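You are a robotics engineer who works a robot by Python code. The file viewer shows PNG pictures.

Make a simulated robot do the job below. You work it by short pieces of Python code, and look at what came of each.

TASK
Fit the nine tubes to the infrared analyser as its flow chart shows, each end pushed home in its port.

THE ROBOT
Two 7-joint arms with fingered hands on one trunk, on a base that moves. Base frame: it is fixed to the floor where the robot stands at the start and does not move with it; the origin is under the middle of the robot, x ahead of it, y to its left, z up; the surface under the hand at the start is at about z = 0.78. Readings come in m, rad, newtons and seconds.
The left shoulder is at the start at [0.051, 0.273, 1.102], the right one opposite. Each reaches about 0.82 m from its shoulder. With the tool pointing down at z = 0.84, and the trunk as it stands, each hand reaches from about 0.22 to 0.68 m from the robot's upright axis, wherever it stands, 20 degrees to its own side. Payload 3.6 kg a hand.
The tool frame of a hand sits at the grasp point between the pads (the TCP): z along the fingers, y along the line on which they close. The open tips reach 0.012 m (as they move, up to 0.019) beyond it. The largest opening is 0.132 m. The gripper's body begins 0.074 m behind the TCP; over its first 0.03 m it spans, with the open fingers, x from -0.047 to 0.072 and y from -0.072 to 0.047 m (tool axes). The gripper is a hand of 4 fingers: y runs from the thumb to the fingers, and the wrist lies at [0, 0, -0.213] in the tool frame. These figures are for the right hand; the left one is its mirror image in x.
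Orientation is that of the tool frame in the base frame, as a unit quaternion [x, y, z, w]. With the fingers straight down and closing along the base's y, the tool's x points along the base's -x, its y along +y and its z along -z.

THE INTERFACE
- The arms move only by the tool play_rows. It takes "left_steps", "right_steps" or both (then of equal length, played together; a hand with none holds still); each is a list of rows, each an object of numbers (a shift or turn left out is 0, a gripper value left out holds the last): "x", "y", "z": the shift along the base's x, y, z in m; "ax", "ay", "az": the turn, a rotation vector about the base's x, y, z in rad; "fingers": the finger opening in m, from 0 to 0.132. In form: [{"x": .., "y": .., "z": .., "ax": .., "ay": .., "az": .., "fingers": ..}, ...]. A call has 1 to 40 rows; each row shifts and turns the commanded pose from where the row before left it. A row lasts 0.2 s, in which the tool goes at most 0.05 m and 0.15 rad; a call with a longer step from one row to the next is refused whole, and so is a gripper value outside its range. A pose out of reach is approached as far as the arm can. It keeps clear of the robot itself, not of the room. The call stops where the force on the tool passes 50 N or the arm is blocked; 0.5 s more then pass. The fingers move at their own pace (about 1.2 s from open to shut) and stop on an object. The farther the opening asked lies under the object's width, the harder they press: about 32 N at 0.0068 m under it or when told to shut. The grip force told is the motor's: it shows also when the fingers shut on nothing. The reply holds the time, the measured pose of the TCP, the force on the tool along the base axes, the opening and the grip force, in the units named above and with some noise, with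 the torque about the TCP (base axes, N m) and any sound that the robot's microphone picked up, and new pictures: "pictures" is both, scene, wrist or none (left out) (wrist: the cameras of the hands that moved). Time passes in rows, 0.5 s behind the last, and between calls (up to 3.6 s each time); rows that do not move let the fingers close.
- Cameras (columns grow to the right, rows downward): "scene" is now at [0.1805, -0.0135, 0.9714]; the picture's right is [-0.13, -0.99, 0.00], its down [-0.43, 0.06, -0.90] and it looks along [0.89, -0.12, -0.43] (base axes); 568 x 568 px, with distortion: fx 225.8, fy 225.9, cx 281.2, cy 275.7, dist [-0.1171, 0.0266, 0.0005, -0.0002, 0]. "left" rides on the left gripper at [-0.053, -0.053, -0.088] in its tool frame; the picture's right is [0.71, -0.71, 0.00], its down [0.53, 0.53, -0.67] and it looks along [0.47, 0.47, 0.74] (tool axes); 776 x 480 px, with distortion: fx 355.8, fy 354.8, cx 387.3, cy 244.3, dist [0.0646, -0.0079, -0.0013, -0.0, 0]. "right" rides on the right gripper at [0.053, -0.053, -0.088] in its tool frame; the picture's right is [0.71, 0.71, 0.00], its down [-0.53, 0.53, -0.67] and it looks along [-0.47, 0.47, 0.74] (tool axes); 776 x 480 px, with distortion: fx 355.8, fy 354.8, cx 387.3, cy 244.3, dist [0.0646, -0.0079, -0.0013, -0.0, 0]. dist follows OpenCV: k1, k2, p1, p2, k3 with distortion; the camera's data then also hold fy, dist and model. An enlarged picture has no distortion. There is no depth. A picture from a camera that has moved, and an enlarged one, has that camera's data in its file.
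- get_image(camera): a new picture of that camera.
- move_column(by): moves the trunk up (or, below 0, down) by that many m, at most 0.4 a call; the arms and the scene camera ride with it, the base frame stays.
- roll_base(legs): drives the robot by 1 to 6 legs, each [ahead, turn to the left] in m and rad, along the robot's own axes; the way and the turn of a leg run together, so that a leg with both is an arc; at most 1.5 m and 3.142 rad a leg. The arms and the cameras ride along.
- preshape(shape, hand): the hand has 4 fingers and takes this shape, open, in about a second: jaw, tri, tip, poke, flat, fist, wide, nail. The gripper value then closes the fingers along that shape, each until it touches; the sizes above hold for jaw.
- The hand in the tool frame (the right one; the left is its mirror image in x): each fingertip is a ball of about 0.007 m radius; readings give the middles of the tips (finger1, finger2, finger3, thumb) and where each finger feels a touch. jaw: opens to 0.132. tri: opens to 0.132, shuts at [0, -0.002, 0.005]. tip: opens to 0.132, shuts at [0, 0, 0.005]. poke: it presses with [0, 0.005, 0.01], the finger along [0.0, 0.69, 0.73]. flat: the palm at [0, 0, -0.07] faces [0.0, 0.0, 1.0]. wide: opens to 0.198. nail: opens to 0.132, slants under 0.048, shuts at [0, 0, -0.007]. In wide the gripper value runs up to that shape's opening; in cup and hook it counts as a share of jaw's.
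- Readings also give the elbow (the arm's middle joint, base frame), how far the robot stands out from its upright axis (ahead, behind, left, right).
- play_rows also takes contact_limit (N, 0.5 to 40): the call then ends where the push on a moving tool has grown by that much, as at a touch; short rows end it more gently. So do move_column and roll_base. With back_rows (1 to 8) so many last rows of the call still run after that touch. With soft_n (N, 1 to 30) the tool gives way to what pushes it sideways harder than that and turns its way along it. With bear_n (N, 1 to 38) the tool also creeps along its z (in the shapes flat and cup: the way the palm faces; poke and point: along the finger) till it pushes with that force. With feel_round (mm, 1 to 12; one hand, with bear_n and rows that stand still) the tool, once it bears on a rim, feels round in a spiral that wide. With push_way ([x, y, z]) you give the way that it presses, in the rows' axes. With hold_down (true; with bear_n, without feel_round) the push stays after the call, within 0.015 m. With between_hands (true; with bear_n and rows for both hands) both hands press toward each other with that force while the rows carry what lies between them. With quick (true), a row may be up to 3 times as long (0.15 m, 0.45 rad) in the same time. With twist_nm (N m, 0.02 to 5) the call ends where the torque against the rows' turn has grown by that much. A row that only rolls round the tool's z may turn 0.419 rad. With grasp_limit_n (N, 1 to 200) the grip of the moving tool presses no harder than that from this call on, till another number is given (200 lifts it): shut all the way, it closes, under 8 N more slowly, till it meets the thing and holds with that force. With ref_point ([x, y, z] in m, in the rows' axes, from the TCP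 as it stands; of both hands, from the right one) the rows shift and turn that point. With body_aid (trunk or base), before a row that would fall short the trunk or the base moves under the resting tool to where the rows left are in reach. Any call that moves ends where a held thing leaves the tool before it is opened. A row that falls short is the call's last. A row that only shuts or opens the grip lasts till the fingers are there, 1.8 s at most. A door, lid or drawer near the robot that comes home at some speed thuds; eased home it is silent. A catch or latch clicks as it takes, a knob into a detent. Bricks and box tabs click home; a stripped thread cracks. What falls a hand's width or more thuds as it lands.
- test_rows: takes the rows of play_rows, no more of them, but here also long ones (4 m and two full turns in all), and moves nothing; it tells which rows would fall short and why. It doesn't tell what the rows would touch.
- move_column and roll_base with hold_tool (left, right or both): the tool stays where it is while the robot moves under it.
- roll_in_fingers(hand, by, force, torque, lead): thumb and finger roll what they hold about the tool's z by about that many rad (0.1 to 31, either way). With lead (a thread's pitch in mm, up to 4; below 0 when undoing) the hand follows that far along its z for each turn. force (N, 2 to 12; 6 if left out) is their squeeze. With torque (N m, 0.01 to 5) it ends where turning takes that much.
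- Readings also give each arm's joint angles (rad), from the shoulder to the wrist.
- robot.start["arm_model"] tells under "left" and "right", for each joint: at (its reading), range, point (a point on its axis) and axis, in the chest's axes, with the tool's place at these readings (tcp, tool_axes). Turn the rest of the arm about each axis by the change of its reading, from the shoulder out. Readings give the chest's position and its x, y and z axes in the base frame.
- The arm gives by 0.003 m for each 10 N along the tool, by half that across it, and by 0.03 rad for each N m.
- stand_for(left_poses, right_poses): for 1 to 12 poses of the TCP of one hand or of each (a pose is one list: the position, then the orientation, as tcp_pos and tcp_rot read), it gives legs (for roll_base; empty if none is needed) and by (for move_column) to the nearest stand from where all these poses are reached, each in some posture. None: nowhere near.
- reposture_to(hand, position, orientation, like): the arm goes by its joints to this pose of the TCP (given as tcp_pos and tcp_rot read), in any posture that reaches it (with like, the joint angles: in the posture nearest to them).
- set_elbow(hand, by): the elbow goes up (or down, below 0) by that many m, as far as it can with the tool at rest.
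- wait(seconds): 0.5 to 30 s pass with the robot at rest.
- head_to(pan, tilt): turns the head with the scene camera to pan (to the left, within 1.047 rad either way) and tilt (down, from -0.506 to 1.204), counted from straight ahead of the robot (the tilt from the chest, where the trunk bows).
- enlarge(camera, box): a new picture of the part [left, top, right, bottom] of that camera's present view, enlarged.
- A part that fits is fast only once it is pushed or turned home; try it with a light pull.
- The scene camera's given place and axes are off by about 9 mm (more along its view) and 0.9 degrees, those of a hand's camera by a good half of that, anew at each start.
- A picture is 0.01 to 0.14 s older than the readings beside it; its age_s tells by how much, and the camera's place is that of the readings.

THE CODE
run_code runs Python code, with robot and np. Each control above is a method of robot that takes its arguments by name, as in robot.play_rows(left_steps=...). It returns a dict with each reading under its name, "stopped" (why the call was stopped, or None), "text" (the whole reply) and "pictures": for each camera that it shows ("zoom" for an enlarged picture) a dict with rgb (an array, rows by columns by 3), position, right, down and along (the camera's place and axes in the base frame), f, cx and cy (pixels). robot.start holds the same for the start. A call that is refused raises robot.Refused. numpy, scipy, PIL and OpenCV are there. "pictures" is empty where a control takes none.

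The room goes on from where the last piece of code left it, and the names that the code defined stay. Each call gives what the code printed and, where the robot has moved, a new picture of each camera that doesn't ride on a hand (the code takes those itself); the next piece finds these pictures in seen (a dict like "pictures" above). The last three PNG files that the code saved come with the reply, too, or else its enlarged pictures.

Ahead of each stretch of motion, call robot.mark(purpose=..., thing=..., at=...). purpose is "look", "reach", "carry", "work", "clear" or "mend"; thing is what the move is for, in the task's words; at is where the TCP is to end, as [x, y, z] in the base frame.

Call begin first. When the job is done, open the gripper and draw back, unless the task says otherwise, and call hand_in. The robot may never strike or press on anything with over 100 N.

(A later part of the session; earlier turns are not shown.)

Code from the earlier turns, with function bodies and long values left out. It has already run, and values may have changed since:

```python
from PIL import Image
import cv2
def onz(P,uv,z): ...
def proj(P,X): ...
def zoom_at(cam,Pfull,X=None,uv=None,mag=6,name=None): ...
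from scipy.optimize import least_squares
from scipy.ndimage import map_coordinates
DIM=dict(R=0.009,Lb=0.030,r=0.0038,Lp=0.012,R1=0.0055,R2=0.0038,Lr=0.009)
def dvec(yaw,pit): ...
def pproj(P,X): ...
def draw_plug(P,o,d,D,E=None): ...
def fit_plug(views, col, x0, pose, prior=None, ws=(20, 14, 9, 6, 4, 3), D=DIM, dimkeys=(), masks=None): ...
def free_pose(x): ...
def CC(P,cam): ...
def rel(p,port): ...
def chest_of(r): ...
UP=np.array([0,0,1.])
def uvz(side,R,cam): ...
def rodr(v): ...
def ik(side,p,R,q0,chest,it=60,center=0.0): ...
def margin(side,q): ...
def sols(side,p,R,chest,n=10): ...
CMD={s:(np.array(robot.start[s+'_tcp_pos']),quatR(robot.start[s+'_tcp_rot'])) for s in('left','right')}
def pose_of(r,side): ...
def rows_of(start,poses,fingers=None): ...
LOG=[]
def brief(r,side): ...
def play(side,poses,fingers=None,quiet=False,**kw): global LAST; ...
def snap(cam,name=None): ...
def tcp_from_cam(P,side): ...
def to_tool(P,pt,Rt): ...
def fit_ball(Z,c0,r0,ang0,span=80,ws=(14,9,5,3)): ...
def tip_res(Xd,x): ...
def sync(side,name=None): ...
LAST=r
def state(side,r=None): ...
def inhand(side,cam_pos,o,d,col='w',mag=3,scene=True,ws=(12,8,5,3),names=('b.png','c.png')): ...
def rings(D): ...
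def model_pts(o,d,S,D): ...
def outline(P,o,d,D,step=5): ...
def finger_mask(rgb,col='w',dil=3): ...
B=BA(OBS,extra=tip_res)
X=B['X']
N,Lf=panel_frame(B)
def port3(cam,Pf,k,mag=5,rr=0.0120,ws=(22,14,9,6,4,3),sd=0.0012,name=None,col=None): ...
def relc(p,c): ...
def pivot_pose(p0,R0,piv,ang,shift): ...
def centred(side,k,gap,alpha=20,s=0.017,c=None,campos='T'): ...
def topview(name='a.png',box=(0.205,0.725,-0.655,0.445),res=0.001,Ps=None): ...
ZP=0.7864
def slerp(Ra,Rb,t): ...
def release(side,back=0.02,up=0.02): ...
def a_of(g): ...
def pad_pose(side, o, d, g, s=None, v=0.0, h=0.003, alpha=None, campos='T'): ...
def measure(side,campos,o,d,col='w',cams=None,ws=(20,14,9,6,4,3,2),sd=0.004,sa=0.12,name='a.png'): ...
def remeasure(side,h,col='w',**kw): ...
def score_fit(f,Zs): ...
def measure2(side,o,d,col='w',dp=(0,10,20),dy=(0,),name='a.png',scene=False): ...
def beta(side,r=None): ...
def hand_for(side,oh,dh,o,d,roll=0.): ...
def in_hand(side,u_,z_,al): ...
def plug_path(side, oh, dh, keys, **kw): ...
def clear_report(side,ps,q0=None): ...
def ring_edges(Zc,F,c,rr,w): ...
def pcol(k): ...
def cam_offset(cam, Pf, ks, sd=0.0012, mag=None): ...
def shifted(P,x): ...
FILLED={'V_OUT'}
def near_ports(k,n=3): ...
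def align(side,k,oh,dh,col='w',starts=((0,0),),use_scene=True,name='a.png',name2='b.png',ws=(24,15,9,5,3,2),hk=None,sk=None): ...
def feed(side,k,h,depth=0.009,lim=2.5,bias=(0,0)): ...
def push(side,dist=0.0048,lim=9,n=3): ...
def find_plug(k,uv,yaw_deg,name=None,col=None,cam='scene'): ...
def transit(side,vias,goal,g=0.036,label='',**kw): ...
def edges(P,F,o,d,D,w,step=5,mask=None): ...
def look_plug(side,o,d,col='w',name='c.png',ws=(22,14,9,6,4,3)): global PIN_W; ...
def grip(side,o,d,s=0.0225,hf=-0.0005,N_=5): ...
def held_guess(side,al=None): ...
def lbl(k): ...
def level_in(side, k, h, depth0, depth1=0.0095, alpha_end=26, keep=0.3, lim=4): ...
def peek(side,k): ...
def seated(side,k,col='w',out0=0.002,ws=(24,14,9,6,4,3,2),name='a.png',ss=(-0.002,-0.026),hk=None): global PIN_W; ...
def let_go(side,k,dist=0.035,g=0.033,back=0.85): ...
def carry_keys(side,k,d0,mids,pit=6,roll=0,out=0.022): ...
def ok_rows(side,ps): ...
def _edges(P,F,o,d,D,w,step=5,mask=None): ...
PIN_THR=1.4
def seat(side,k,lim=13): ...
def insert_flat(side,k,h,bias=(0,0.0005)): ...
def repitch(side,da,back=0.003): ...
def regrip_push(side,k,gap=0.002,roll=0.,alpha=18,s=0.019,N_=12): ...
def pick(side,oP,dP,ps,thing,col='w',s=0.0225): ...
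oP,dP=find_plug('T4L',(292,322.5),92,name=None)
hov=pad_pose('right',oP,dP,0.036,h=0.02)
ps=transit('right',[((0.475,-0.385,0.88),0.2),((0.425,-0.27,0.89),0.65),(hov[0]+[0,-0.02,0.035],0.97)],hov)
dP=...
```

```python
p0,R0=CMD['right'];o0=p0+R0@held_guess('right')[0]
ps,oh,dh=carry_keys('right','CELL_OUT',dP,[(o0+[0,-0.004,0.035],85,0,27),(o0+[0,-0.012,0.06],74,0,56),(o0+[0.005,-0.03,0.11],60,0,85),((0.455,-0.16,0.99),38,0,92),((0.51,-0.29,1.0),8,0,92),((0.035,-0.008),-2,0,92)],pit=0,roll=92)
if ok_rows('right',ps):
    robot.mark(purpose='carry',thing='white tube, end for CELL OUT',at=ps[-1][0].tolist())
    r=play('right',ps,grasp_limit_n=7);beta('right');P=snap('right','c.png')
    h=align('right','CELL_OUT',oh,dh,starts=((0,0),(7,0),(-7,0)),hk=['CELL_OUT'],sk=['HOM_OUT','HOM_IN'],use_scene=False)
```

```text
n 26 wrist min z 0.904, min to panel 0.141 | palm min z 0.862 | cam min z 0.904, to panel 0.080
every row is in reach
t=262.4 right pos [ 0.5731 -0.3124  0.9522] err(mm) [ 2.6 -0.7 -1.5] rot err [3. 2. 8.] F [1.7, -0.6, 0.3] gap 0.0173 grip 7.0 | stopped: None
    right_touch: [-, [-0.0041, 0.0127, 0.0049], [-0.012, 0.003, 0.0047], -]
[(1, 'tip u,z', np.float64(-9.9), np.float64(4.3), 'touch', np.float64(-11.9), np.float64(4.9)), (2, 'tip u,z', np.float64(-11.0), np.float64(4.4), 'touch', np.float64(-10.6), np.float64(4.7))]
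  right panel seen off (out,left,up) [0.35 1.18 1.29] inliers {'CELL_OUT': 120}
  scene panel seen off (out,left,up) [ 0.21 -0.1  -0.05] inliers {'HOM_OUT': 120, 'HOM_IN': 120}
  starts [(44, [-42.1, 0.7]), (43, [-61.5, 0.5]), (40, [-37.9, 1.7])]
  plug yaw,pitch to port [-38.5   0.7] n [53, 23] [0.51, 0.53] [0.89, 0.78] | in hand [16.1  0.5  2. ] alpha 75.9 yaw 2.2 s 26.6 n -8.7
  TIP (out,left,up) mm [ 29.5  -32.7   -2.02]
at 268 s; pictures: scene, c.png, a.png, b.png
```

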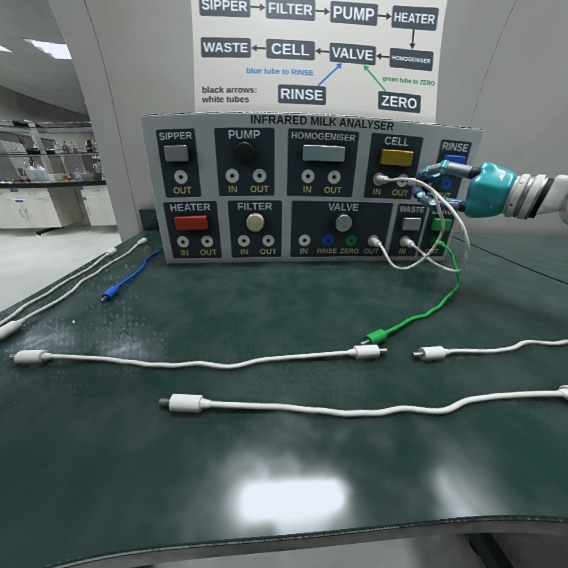

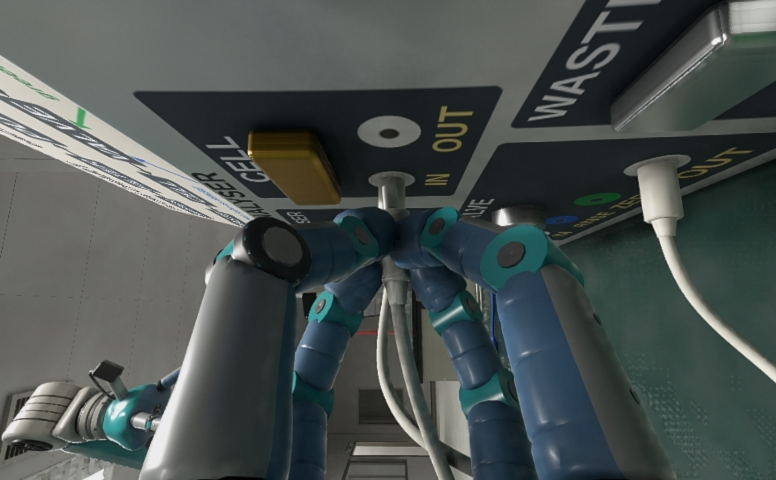

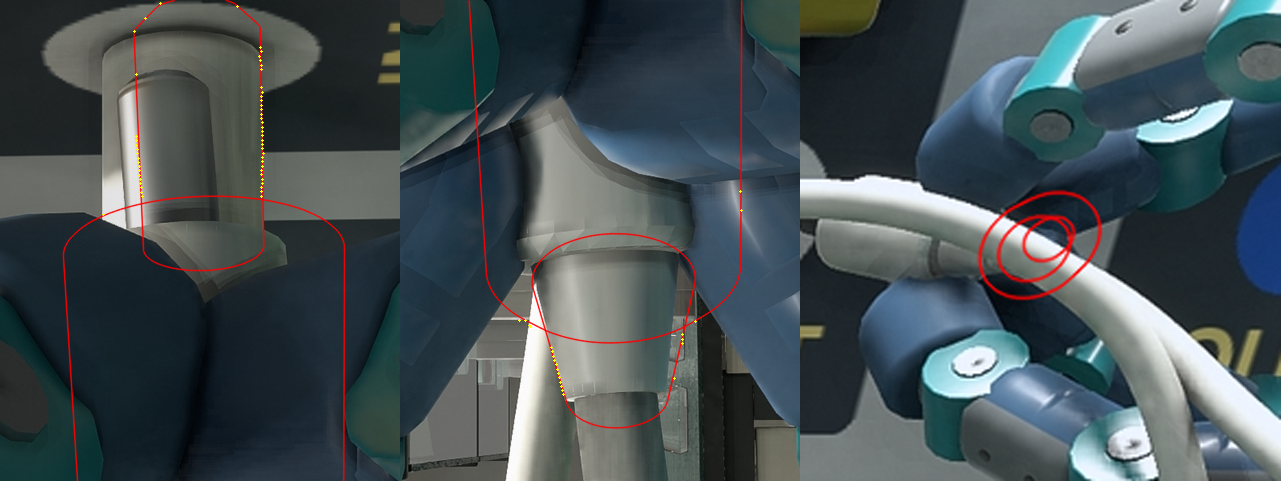

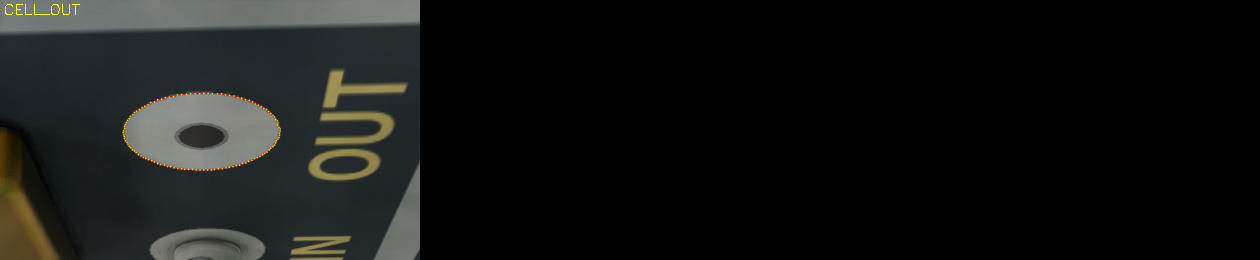

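```python
import inspect
_edges_out=_edges;PIN_MODE='out'
def _edges(P,F,o,d,D,w,step=5,mask=None):
    global PIN_THR
    if PIN_MODE=='out': return _edges_out(P,F,o,d,D,w,step,mask)
    O,H=outline(P,o,d,D,step)
    if len(O)==0: return np.zeros((0,6)),np.zeros((0,2)),np.zeros(0)
    uv=pproj(P,model_pts(o,d,O[:,:3],D));n=O[:,3:5];ts=np.arange(-w-1,w+1.01,0.5);tg=np.c_[-n[:,1],n[:,0]];body,im=F
    pc=np.stack([sum(map_coordinates(im[...,c],[(uv[:,None,:]+a*tg[:,None,:]+ts[None,:,None]*n[:,None,:])[...,1],(uv[:,None,:]+a*tg[:,None,:]+ts[None,:,None]*n[:,None,:])[...,0]],order=1,mode='nearest') for a in(-2,0,2))/3 for c in range(3)],-1)
    g=np.linalg.norm(pc[:,4:]-pc[:,:-4],axis=-1)/2/1.7;tm=ts[2:-2];pk=np.zeros_like(g,bool);pk[:,1:-1]=(g[:,1:-1]>=g[:,:-2])&(g[:,1:-1]>=g[:,2:])&(g[:,1:-1]>1.4)
    sc=np.where(pk,np.sqrt(np.minimum(g,12))*np.exp(-0.5*(tm/(0.7*w))**2),0);i=np.clip(sc.argmax(1),1,len(tm)-2);k=np.arange(len(i));good=sc.max(1)>0
    a,b,c=g[k,i-1],g[k,i],g[k,i+1];off=np.clip(0.5*(a-c)/np.minimum(a-2*b+c,-1e-6),-1,1);E=uv+(tm[i]+0.5*off)[:,None]*n;Hh,Ww=body.shape
    ok=good&(uv[:,0]>3)&(uv[:,0]<Ww-4)&(uv[:,1]>3)&(uv[:,1]<Hh-4)
    if mask is not None:
        for Q in (uv,E): ok&=~mask[np.clip(Q[:,1].astype(int),0,Hh-1),np.clip(Q[:,0].astype(int),0,Ww-1)]
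    return O[ok],E[ok],np.clip(b/5,0.4,1)[ok]
def refit(side,k,h,tip_px,rear_px,col='w',alphas=(22,30,38,46),scene=None,name='a.png'):
    # tip_px: pin's end (centre of its outline's top) in tile 1; rear_px: middle of the relief's end in tile 2 (as drawn)
    global PIN_MODE
    Zs,Ms=h['Zs'][:2],h['Ms'][:2];pt,Rt=h['pt'],h['Rt'];u,v,z=uvz(side,Rt,'T');t1=np.array([tip_px[0]+188,tip_px[1]],float);t2=np.array([rear_px[0]-400+188,rear_px[1]],float);res=[]
    PIN_MODE='near'
    try:
        for al in alphas:
            a=np.radians(al);d0=u*np.sin(a)+z*np.cos(a);pin=pt-0.0115*u+0.004*z;n_=u*np.cos(a)-z*np.sin(a)
            def r0(x):
                o,d=free_pose(x);S=pproj(Zs[0],model_pts(o,d,np.array([[1,t,p] for t in(1,2) for p in np.linspace(0,6.28,24)]),DIM));c=pproj(Zs[0],o+0.012*d)[0]
                S2=pproj(Zs[1],model_pts(o,d,np.array([[2,1,p] for p in np.linspace(0,6.28,24)]),DIM));c2=pproj(Zs[1],o-0.034*d)[0]
                return np.r_[c[0]-t1[0],S[:,1].min()-t1[1],c2[0]-t2[0],0.3*(c2[1]-t2[1]),(d@n_)/0.004,((pin-o)@n_-0.002)/0.0005]
            x=least_squares(r0,np.r_[pin+0.022*d0,np.arctan2(d0[1],d0[0]),np.arcsin(d0[2])],x_scale=[1e-3]*3+[0.03]*2).x;x0=x.copy()
            f=fit_plug(Zs,col,x,free_pose,prior=lambda x:np.r_[(x[:3]-x0[:3])/0.003,(x[3:]-x0[3:])/0.15],ws=(7,5,4,3,2,2),masks=Ms);res.append((score_fit(f,Zs),f))
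    finally: PIN_MODE='out'
    res.sort(key=lambda t:-t[0]);f=res[0][1];print('  starts',[(round(s),np.degrees(g['x'][3:]-[B['yaw'],0]).round(1).tolist(),(rel(g['o']+0.012*g['d'],k)*1000).round(1).tolist()) for s,g in res])
    q=f['o']-pt;M=np.stack([u,v,z],1);dd=f['d']@M;qh=q@M;al=np.arctan2(dd[0],dd[2]);du,dz=qh[0]+0.0118,qh[2]-0.004
    f.update(pt=pt,Rt=Rt,oh=q@Rt,dh=f['d']@Rt,alpha=al,tip=f['o']+DIM['Lp']*f['d'],Zs=Zs,Ms=Ms)
    print('  n',[len(e[0]) for e in f['Es']],f['med'],f['inl'],'alpha %.1f yaw %.1f s %.1f n %.1f'%(np.degrees(al),np.degrees(np.arcsin(dd[1])),1000*(du*np.sin(al)+dz*np.cos(al)),1000*(-du*np.cos(al)+dz*np.sin(al))),'TIP',(rel(f['tip'],k)*1000).round(2))
    out=[draw_plug(Z,f['o'],f['d'],DIM,E[1])[:,188:588] for Z,E in zip(Zs,f['Es'])]
    Ps=snap('scene');Zsc=CC(zoom_at('scene',Ps,uv=proj(CC(Ps,'scene'),f['o']-0.008*f['d']),mag=6),'scene');im=draw_plug(Zsc,f['o'],f['d'],DIM);uv=pproj(Zsc,f['o']-0.008*f['d'])[0].astype(int).clip(0,567)
    out.append(cv2.resize(np.pad(im,((110,110),(110,110),(0,0)))[uv[1]:uv[1]+220,uv[0]:uv[0]+220],(481,481),interpolation=cv2.INTER_CUBIC))
    Image.fromarray(np.hstack(out)).save(name);return f
h=refit('right','CELL_OUT',h,(163,70),(617,393))
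```

```text
starts [(113, [-1.8, 3.9], [19.9, 2.2, 0.6]), (113, [3.3, 3.9], [19.7, 3.2, 0.6]), (112, [3.3, 3.9], [19.7, 3.2, 0.6]), (77, [7.9, 3.6], [19.7, 3.6, 0.4])]
  n [85, 52] [0.22, 0.35] [0.99, 1.0] alpha 39.0 yaw 4.2 s 22.2 n 5.1 TIP [19.95  2.24  0.62]
at 270 s; pictures: a.png
```

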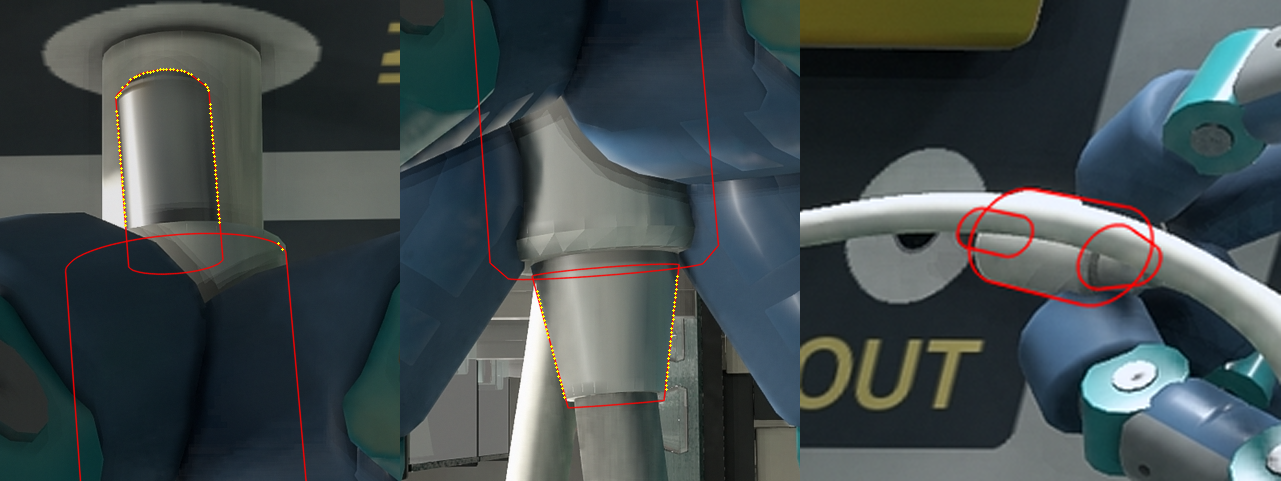

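```python
def feed2(side,k,h,depth=0.0085,lim=2.5,bias=(0,0),square=1.0):
    p0,R0=CMD[side];tip=h['tip'];dl=X[k]+bias[0]*Lf+bias[1]*UP-tip;ax=dl@N;lat=dl-ax*N;w=np.cross(h['d'],N)*square
    ss=[s for s in np.arange(ax-0.003,0.0035,-0.0045)][::-1]+[ax-0.001]+list(np.arange(ax+0.0012,ax+depth+1e-4,(depth-0.0012)/3-1e-6));ps=[]
    for s in ss:
        a=min(1,s/max(1e-4,(ax-0.007)));Q=rodr(w*a);ps.append((tip+N*s+lat*a+Q@(p0-tip),Q@R0))
    robot.mark(purpose='work',thing='tube end into '+lbl(k),at=(ps[-1][0]+0.003*N).tolist())
    r=play(side,ps,contact_limit=lim);pt,Rt=tcp_from_cam(snap(side),side);pm=0.5*(pt+pose_of(r,side)[0])
    dep=(pm-ps[-1][0])@N+depth;print('  pin depth by travel: %.1f mm'%(dep*1000));return r,dep
def push(side,dist=0.0048,lim=9,n=3,gl=None):
    p0,R0=CMD[side];kw={} if gl is None else dict(grasp_limit_n=gl)
    r=play(side,[(p0+N*dist*(i+1)/n,R0) for i in range(n)],contact_limit=lim,**kw)
    ok='snap' in str(r.get('heard',''));print('  SNAP' if ok else '  no snap');return ok
h['d']=dvec(B['yaw']+np.radians(3.3),np.radians(3.9));h['tip']=X['CELL_OUT']-0.0197*N+0.0031*Lf+0.0006*UP
r,dep=feed2('right','CELL_OUT',h);beta('right')
if dep>0.005:
    ok=push('right',0.012-dep+0.0035,lim=13,gl=9);beta('right')
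peek('right','CELL_OUT')
```

```text
t=272.4 right pos [ 0.5972 -0.3155  0.9538] err(mm) [-2.   0.4  0.4] rot err [-5. -5.  1.] F [-0.3, -1.0, -0.8] gap 0.0173 grip 6.9 | stopped: None
    right_touch: [-, [-0.004, 0.0121, 0.0047], [-0.012, 0.0035, 0.0051], -]
  pin depth by travel: 6.9 mm
[(1, 'tip u,z', np.float64(-9.9), np.float64(4.3), 'touch', np.float64(-11.4), np.float64(4.7)), (2, 'tip u,z', np.float64(-11.0), np.float64(4.4), 'touch', np.float64(-11.0), np.float64(5.1))]
t=274.0 right pos [ 0.6032 -0.3144  0.9546] err(mm) [-4.6  2.1  1.2] rot err [-3. -4.  7.] F [-8.0, -0.3, 0.1] gap 0.0163 grip 9.2 | stopped: None
    right_touch: [-, [-0.0025, 0.013, 0.0049], [-0.0127, 0.0028, 0.0062], -]
    heard: snap
  SNAP
[(1, 'tip u,z', np.float64(-9.9), np.float64(4.3), 'touch', np.float64(-11.0), np.float64(4.9)), (2, 'tip u,z', np.float64(-11.0), np.float64(4.4), 'touch', np.float64(-11.0), np.float64(6.2))]
at 276 s; pictures: scene, b.png
```

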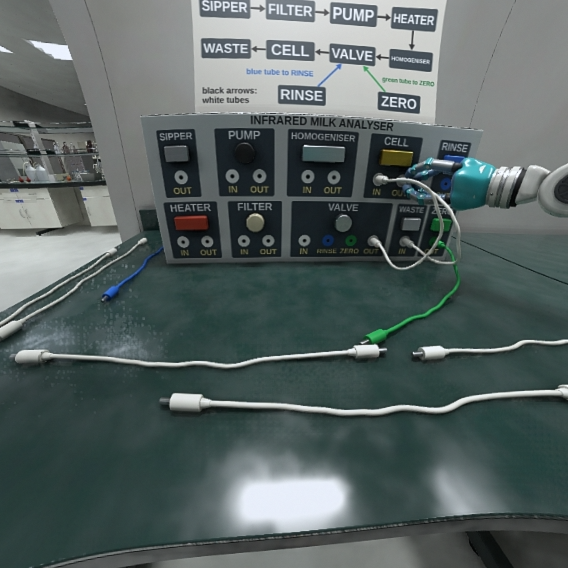

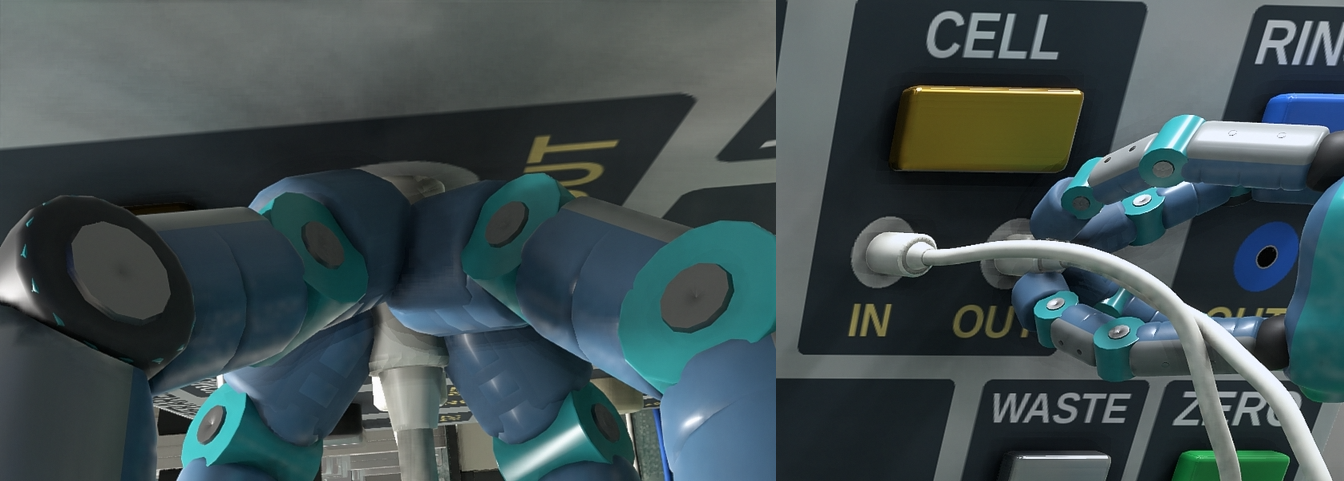

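```python
FILLED.add('CELL_OUT')
r=let_go('right','CELL_OUT',dist=0.06,back=0.6)
oP,dP=find_plug('GL',(374,338),105,name='b.png');P=snap('right','c.png');topview('a.png')
```

```text
t=277.9 right pos [ 0.5654 -0.3465  0.9562] err(mm) [-1.4  1.1  0.6] rot err [-5.  6.  0.] F [0.6, 0.4, -0.6] gap 0.0355 grip 0.0 | stopped: None
GL o [ 0.379  -0.1358  0.7861] yaw,pitch [110.7  -0.2] [0.13] [0.92] moved(mm) [-2.9 -0.7 -0.1]
at 278 s; pictures: scene, b.png, c.png, a.png
```

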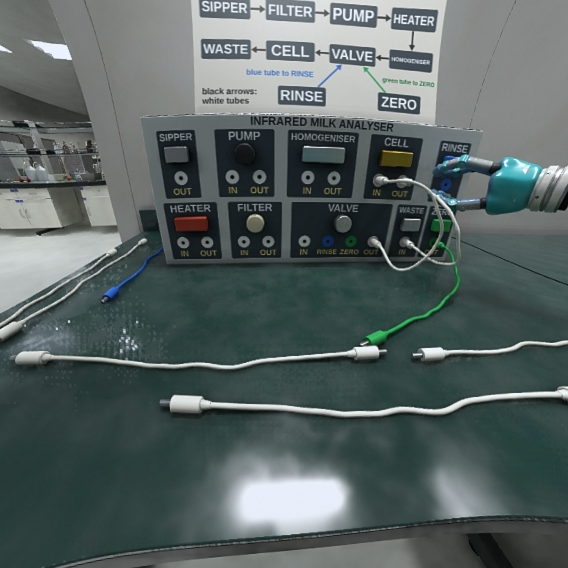

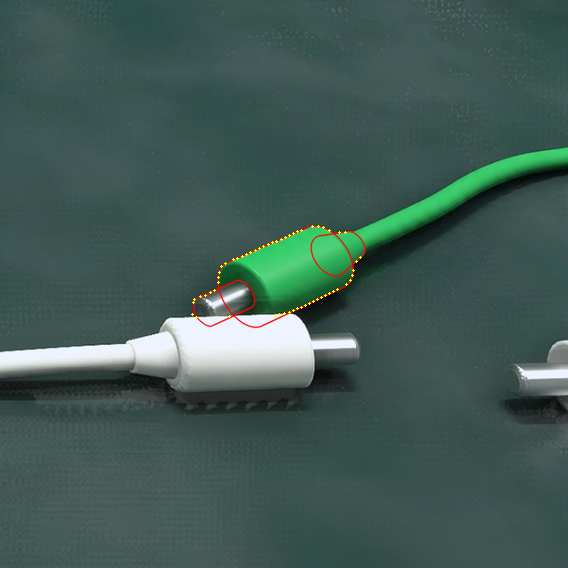

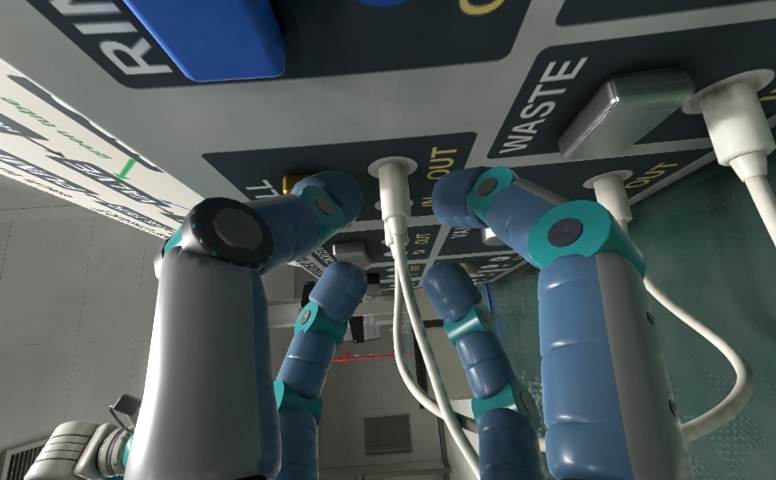

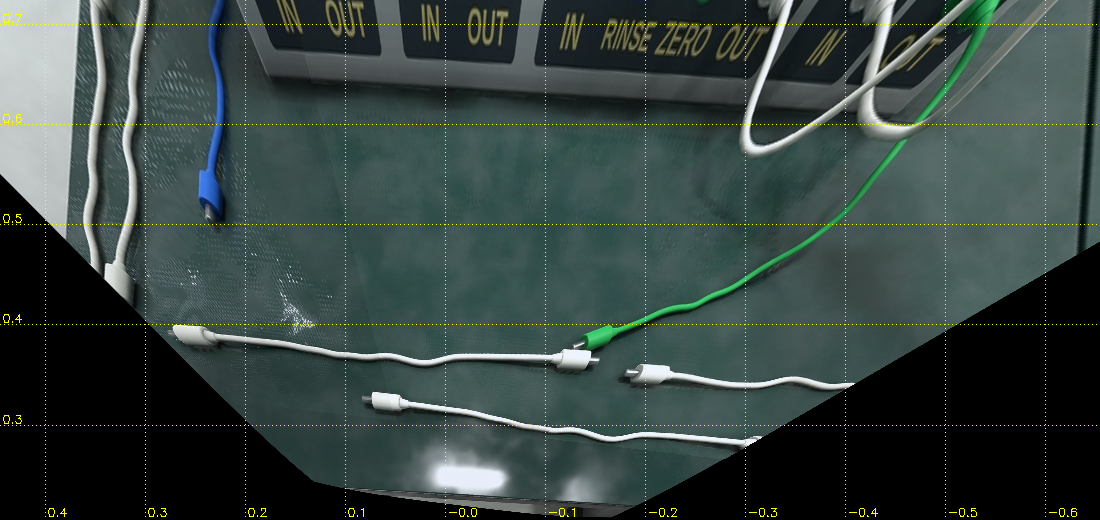

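```python
hov=pad_pose('right',oP,dP,0.036,h=0.02)
ps=transit('right',[((0.525,-0.375,0.995),0.12),((0.43,-0.28,0.99),0.55),(hov[0]+[0,-0.012,0.05],0.95)],hov)
if ok_rows('right',ps): dP=pick('right',oP,dP,ps,'green tube, end for VALVE ZERO',col='g')
```

```text
n 21 wrist min z 0.952, min to panel 0.178 | palm min z 0.872 | cam min z 0.950, to panel 0.092
every row is in reach
t=282.5 right pos [ 0.3848 -0.1486  0.8241] err(mm) [ 0.5  1.3 -0.1] rot err [-1. -5.  4.] F [-0.3, 0.4, -0.7] gap 0.0356 grip 0.1 | stopped: None
[1.873, 0.962, -2.4, 1.82, -2.88, -0.752, 0.021]
  plug [ 0.3792 -0.1352  0.786 ] yaw 110.6 140 [0.43] [1.0] vs expected mm [ 0.2  0.5 -0.4] | hand err [0.4 2.1 0.7]
t=284.2 right pos [ 0.3854 -0.1544  0.7998] err(mm) [-0.5 -1.2  1.7] rot err [4. 2. 1.] F [0.1, 0.3, 4.7] gap 0.0262 grip 5.1 | stopped: None
    right_touch: [-, [-0.0041, 0.0133, 0.0042], [-0.013, 0.0035, 0.0042], -]
[(1, 'tip u,z', np.float64(-11.0), np.float64(3.1), 'touch', np.float64(-12.3), np.float64(4.2)), (2, 'tip u,z', np.float64(-12.3), np.float64(2.9), 'touch', np.float64(-11.7), np.float64(4.2))]
at 286 s; pictures: scene, c.png, b.png
```

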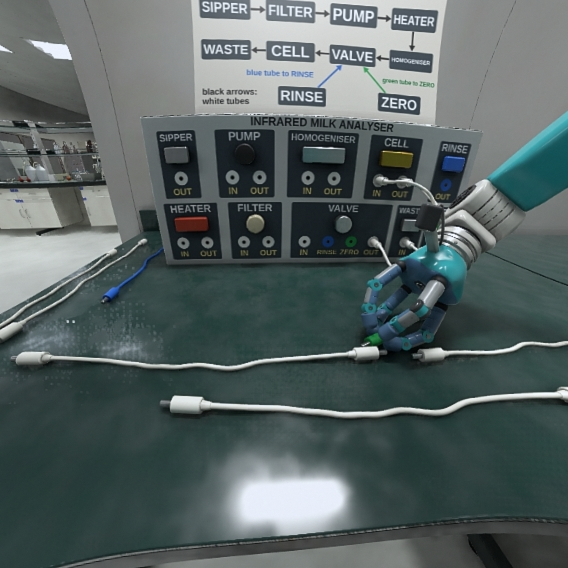

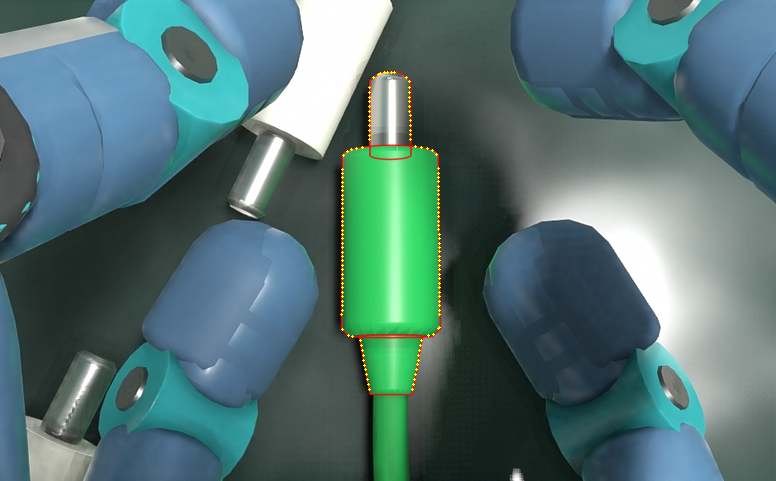

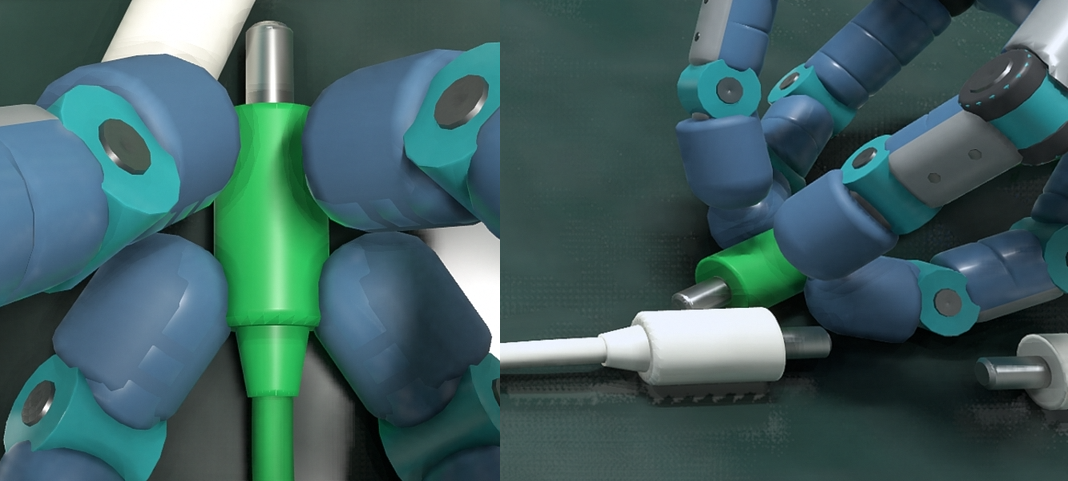

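```python
ps,oh,dh=carry_keys('right','V_ZERO',dP,[((0.41,-0.15,0.83),78,5,0),((0.47,-0.175,0.835),35,6,0),((0.045,0.006),4,6,0)])
if ok_rows('right',ps):
    robot.mark(purpose='carry',thing='green tube, end for VALVE ZERO',at=ps[-1][0].tolist())
    r=play('right',ps,grasp_limit_n=8);beta('right');P=snap('right','c.png')
    h=align('right','V_ZERO',oh,dh,col='g',starts=((0,2),(6,2),(12,2)),hk=['V_ZERO','V_RINSE'],sk=['V_IN','V_RINSE'],use_scene=False,name2=None)
```

```text
n 18 wrist min z 0.940, min to panel 0.175 | palm min z 0.862 | cam min z 0.940, to panel 0.094
right hand would fall short: row 14, 15, 16, 17, 18 (row 14: joint 5 at its end (1 is at the shoulder); short by 0.009 m and 0.07 rad; another posture of the arm reaches the last pose; with body_aid the robot looks for a place from which the rows are in reach)
at 289 s; pictures: scene
```

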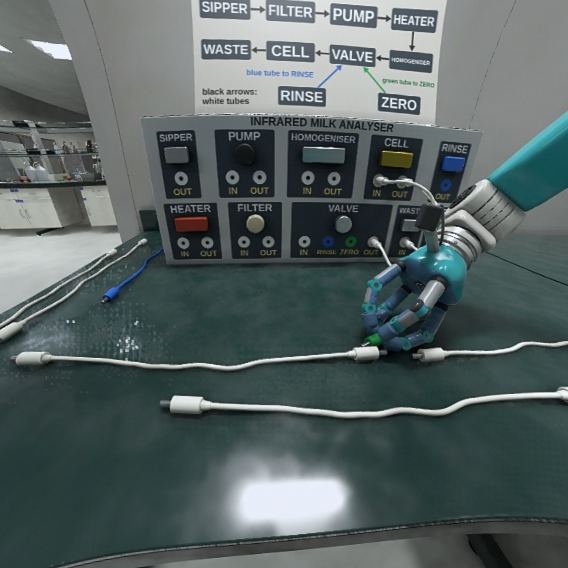

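```python
def sim_path(side,ps,q0=None,center=0.0):
    q=np.array(LAST[side+'_joint angles']) if q0 is None else q0;ch=chest_of(LAST);out=[]
    for p,R in ps:
        q,ok=ik(side,p,R,q,ch,it=25,center=center);out.append(np.r_[q,ok])
    return np.array(out)
def quiet_keys(side,k,d0,mids,**kw):
    import io,contextlib
    with contextlib.redirect_stdout(io.StringIO()): return carry_keys(side,k,d0,mids,**kw)
print(sim_path('right',ps)[::2].round(2))
for pm in (12,20,28):
    for rl in (0,20):
        ps_,oh,dh=quiet_keys('right','V_ZERO',dP,[((0.41,-0.15,0.835),85,pm*0.8,rl),((0.47,-0.175,0.845),35,pm,rl),((0.045,0.006),4,6+0.3*pm,0)])
        print(pm,rl,len(ps_),robot.test_rows(right_steps=rows_of(CMD['right'],ps_))['text'].split('\n')[0][:150],sim_path('right',ps_)[-1].round(2))
```

```text
[[ 1.83  0.95 -2.4   1.77 -2.86 -0.78 -0.01  1.  ]
 [ 1.83  1.1  -2.37  1.91 -2.74 -0.63 -0.01  1.  ]
 [ 1.75  1.25 -2.27  2.06 -2.59 -0.39 -0.08  1.  ]
 [ 1.44  1.39 -1.89  2.19 -2.37 -0.07 -0.25  1.  ]
 [ 0.8   1.37 -1.12  2.29 -2.49  0.35 -0.14  1.  ]
 [ 0.61  1.22 -0.89  2.34 -2.74  0.68  0.11  1.  ]
 [ 0.49  0.97 -0.7   2.32 -2.86  1.03  0.11  1.  ]
 [ 0.5   0.85 -0.58  2.22 -2.86  1.32  0.19  0.  ]
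 [ 1.94  0.72 -2.37  2.02 -2.85  1.09  1.72  1.  ]]
12 0 19 every row is in reach [ 2.07  0.54 -2.56  1.97 -2.81  1.    1.96  1.  ]
12 20 21 every row is in reach [ 1.66  0.88 -2.    1.99  0.29 -1.18 -1.78  1.  ]
20 0 19 every row is in reach [ 1.32  0.95 -1.56  1.99  0.24 -1.27 -2.12  1.  ]
20 20 21 every row is in reach [ 1.53  0.92 -1.82  1.99  0.27 -1.22 -1.92  1.  ]
28 0 20 every row is in reach [ 1.25  0.94 -1.47  1.99  0.22 -1.28 -2.19  1.  ]
28 20 22 every row is in reach [ 1.45  0.94 -1.72  1.99  0.26 -1.24 -2.    1.  ]
at 295 s; pictures: scene
```

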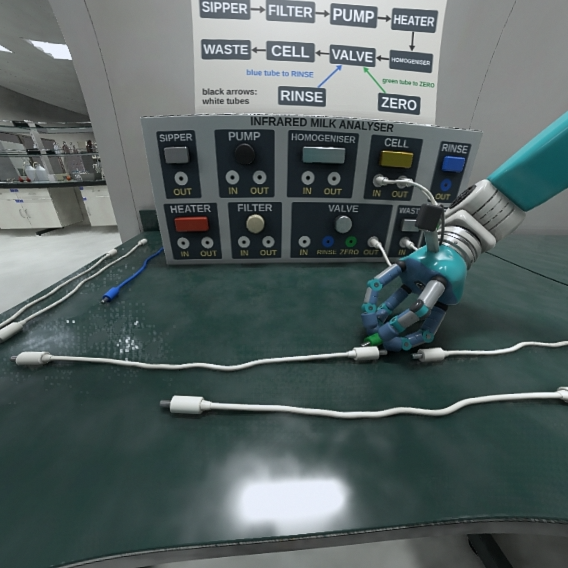

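```python
pm=22
ps,oh,dh=carry_keys('right','V_ZERO',dP,[((0.41,-0.15,0.835),85,pm*0.8,0),((0.47,-0.175,0.845),35,pm,0),((0.045,0.006),4,6+0.3*pm,0)])
if ok_rows('right',ps):
    robot.mark(purpose='carry',thing='green tube, end for VALVE ZERO',at=ps[-1][0].tolist())
    r=play('right',ps,grasp_limit_n=8);beta('right');print(r['right_joint angles']);P=snap('right','c.png')
    h=align('right','V_ZERO',oh,dh,col='g',starts=((0,2),(6,2),(12,2)),hk=['V_ZERO','V_RINSE'],sk=['V_IN','V_RINSE'],use_scene=False,name2=None)
```

```text
n 19 wrist min z 0.905, min to panel 0.175 | palm min z 0.862 | cam min z 0.940, to panel 0.094
every row is in reach
t=302.4 right pos [ 0.5747 -0.2113  0.8385] err(mm) [-1.  -1.9 -0.2] rot err [ 6. -2.  5.] F [-0.3, 0.4, -0.4] gap 0.0249 grip 8.2 | stopped: None
    right_touch: [-, [-0.0036, 0.0111, 0.0029], [-0.0123, 0.0029, 0.0045], -]
[(1, 'tip u,z', np.float64(-10.4), np.float64(2.5), 'touch', np.float64(-10.4), np.float64(2.9)), (2, 'tip u,z', np.float64(-12.3), np.float64(2.9), 'touch', np.float64(-10.7), np.float64(4.5))]
[1.288, 0.955, -1.522, 2.005, 0.23, -1.274, -2.143]
  right panel seen off (out,left,up) [-0.92  1.16 -0.27] inliers {'V_ZERO': 114, 'V_RINSE': 111}
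  scene panel seen off (out,left,up) [ 0.37 -0.12  0.04] inliers {'V_IN': 120, 'V_RINSE': 120}
  starts [(118, [-0.8, 9.3]), (81, [-0.5, 15.7]), (81, [-0.5, 15.7])]
  plug yaw,pitch to port [2.7 9.3] n [95, 52] [0.14, 0.37] [0.98, 0.98] | in hand [ 0.6  1.2 23.6] alpha 40.2 yaw 2.5 s 23.0 n 3.2
  TIP (out,left,up) mm [21.49 -0.24  0.09]
at 308 s; pictures: scene, c.png, a.png
```

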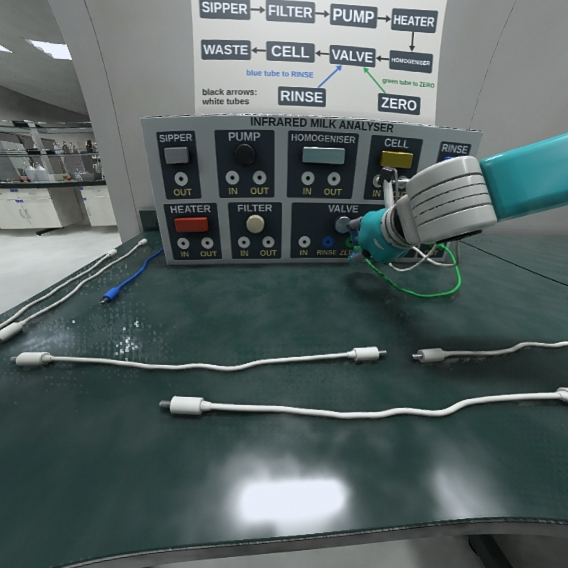

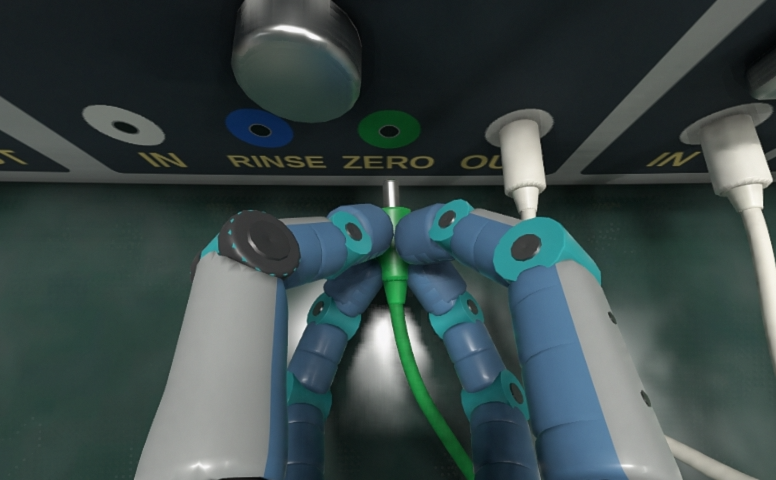

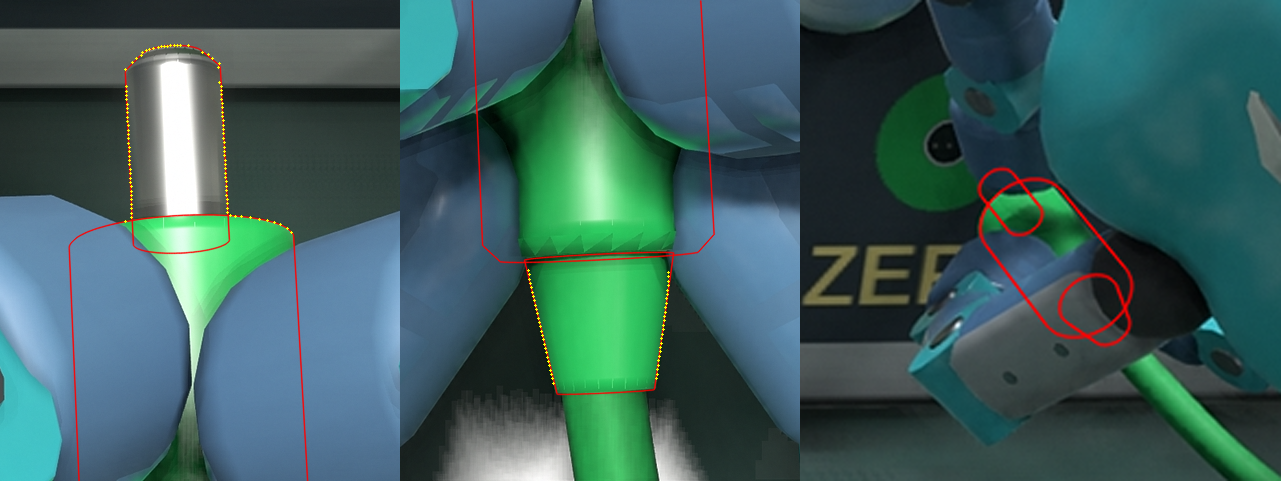

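```python
Pc=CC(P,'right');print('knob',[rel(onz(Pc,(300,122),X['V_ZERO'][2]+hh),'V_ZERO')*1000 for hh in (0.024,0.026)],rel(onz(Pc,(234,68),X['V_ZERO'][2]+0.041),'V_ZERO')*1000,rel(onz(Pc,(360,78),X['V_ZERO'][2]+0.041),'V_ZERO')*1000)
def level_in(side,k,h,depth0,depth1=0.0085,alpha_end=18,keep=0.25,lim=6):
    p0,R0=CMD[side];u,v,z=uvz(side,R0,'T');piv=p0-0.011*u+0.0045*z;d=R0@h['dh'];tip=p0+R0@h['oh']+0.012*d;L=(tip-piv)@d
    lat=(d-(d@N)*N)*L*(1-keep);a0=np.arcsin(np.clip(-(z@np.cross(N,v)),-1,1));da=max(0,a0-np.radians(alpha_end));ps=[]
    for a,b in((0.25,0.08),(0.55,0.28),(0.85,0.6),(1,1)):
        Q=rodr(-v*da*a);ps.append((piv+lat*a+N*((depth1-depth0)-L*(1-d@N)*(1-keep**2))*b+Q@(p0-piv),Q@R0))
    print('  level: lateral',(lat*1000).round(1),'pitch by',np.degrees(da).round(1));return play(side,ps,contact_limit=lim)
def insert_flat(side,k,h,bias=(0,0.0005),alpha_end=18,d0=0.0035):
    r=feed(side,k,h,depth=d0+0.0004,bias=bias)
    if r['stopped']: return False
    r=level_in(side,k,h,d0,alpha_end=alpha_end);beta(side)
    if r['stopped']: return False
    ok=push(side,0.0075,lim=13,n=3,gl=10);beta(side)
    if ok: FILLED.add(k)
    return ok
ok=insert_flat('right','V_ZERO',h,alpha_end=14);peek('right','V_ZERO')
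```

```text
knob [array([13.0842, 29.2161, 24.    ]), array([14.5439, 28.6443, 26.    ])] [ 9.0846 42.877  41.    ] [11.7527  9.1814 41.    ]
t=310.2 right pos [ 0.5998 -0.2131  0.8392] err(mm) [-0.3 -0.3 -0.3] rot err [1. 0. 1.] F [0.4, 0.0, 0.1] gap 0.0249 grip 8.2 | stopped: None
    right_touch: [-, [-0.004, 0.0116, 0.0043], [-0.0124, 0.0033, 0.0041], -]
  pin depth by travel: 3.7 mm
  level: lateral [0.1 1.2 4.1] pitch by 16.9
t=312.3 right pos [ 0.6013 -0.2123  0.8435] err(mm) [ 0.  -0.6 -0.2] rot err [-9.  1. -1.] F [-1.1, 0.4, -1.4] gap 0.0248 grip 7.8 | stopped: None
    right_touch: [-, [-0.004, 0.0131, 0.0069], [-0.0144, 0.0039, 0.007], -]
[(1, 'tip u,z', np.float64(-10.6), np.float64(4.4), 'touch', np.float64(-12.1), np.float64(6.9)), (2, 'tip u,z', np.float64(-11.5), np.float64(4.6), 'touch', np.float64(-12.9), np.float64(7.0))]
t=313.7 right pos [ 0.6065 -0.2125  0.8427] err(mm) [-2.2 -0.4 -1. ] rot err [-5.  3.  6.] F [-8.4, 0.4, 1.4] gap 0.024 grip 9.6 | stopped: None
    right_touch: [-, [-0.0035, 0.0124, 0.0065], [-0.0145, 0.0038, 0.0059], -]
    heard: snap
  SNAP
[(1, 'tip u,z', np.float64(-10.5), np.float64(2.6), 'touch', np.float64(-11.2), np.float64(6.5)), (2, 'tip u,z', np.float64(-10.5), np.float64(3.1), 'touch', np.float64(-12.9), np.float64(5.9))]
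at 316 s; pictures: scene, b.png
```

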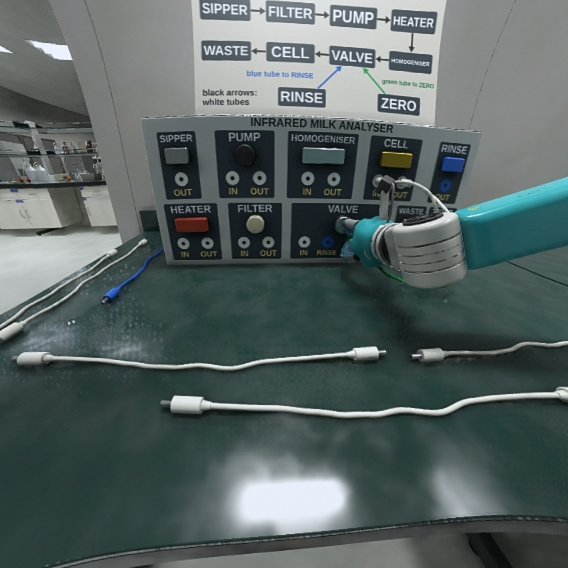

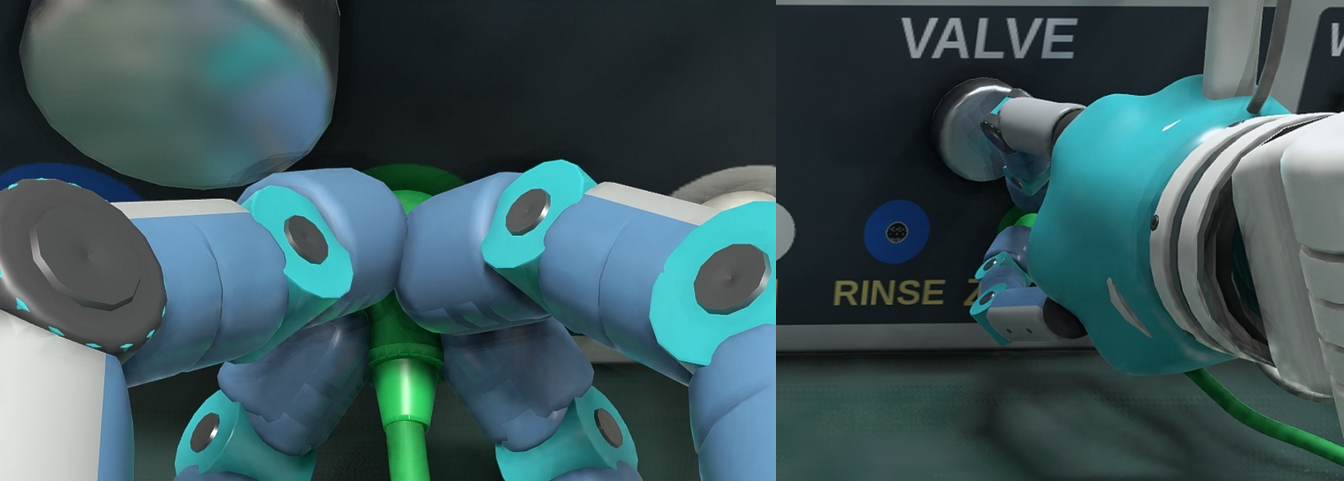

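```python
def play2(psL,psR,fL=None,fR=None,**kw):
    global LAST
    n=max(len(psL),len(psR));ex=lambda a,f:(list(a)+[a[-1]]*(n-len(a)),(list(f)+[f[-1]]*(n-len(f))) if hasattr(f,'__len__') else f)
    psL,fL=ex(psL,fL);psR,fR=ex(psR,fR)
    r=robot.play_rows(left_steps=rows_of(CMD['left'],psL,fL),right_steps=rows_of(CMD['right'],psR,fR),**kw);LAST=r;LOG.append({k:v for k,v in r.items() if k!='pictures'})
    CMD['left']=psL[-1];CMD['right']=psR[-1];brief(r,'left');brief(r,'right')
    if r['stopped']:
        for s in('left','right'): CMD[s]=pose_of(r,s)
    return r
def test(side,ps,start=None):
    t=robot.test_rows(**{side+'_steps':rows_of(start or CMD[side],ps)})['text'].split('\n')[0];print(t[:330]);return 'every row' in t
oB,dB=find_plug('BN',(111,294),177,name='b.png')
P=sync('left')
oR,dR=oB-0.026*dB,-dB;AL=np.radians(50)
hovB=pad_pose('left',oR,dR,0.036,s=0.012,h=0.03,alpha=AL);gB=pad_pose('left',oR,dR,0.017,s=0.012,h=0,alpha=AL)
dN=dvec(np.radians(-88),0);oN=np.array([0.455,0.06,ZP])
setB=pad_pose('left',oN-0.026*dN,-dN,0.017,s=0.012,h=0.002,alpha=AL)
midB=pad_pose('left',np.array([0.45,0.2,ZP]),dvec(np.radians(35),0),0.017,s=0.012,h=0.025,alpha=AL)
pk=pad_pose('left',oN,dN,0.036,h=0.02);up=(0.5*(setB[0]+pk[0])+[0,0,0.06],slerp(setB[1],pk[1],0.5))
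oh,dh=held_guess('left');vr=[hand_for('left',oh,dh,X['V_RINSE']-o_*N,dvec(B['yaw'],np.radians(p_))) for o_,p_ in((0.034,6),(0.009,6),(-0.004,23))]
test('left',[hovB,gB,midB,setB,up,pk,(np.array([0.45,-0.1,0.85]),slerp(pk[1],vr[0][1],0.5))]+vr)
for p_,R_ in (hovB,setB,pk,vr[0],vr[2]): print([ (q.round(2),round(margin('left',q),2)) for q in sols('left',p_,R_,chest_of(LAST),6)][:2])
```

```text
BN o [0.5124 0.2323 0.7861] yaw,pitch [177.7  -0.2] [0.3] [1.0] moved(mm) [-3.4 -2.5 -0.2]
sync left err(mm) [ 0.6  1.4 -1.3] rot(mrad) [ 1. -2. -0.]
left hand would fall short: row 6, 7, 8, 9, 10 (row 6: joint 3, 7 at its end (1 is at the shoulder); short by 0.019 m and 0.681 rad; the last pose is in reach with the trunk moved by -0.3 m; with body_aid the robot looks for a place from which the rows are in reach)
[(array([ 1.26,  1.09, -1.37,  2.05, -2.45,  1.16,  0.64]), 0.41)]
[(array([ 1.85,  0.06, -2.03,  1.11, -1.23,  1.62,  2.07]), 0.39)]
[(array([ 1.17,  0.99, -1.33,  1.8 , -1.07,  0.58, -1.72]), 0.71)]
[(array([ 1.61, -0.16, -1.58,  0.92,  0.51, -1.21, -2.21]), 0.24), (array([ 1.76, -0.18, -1.81,  0.92, -2.39,  1.12,  1.07]), 0.22)]
[(array([ 1.44, -0.31, -1.56,  0.6 ,  0.02, -1.09, -2.09]), 0.09)]
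at 320 s; pictures: scene, b.png
```

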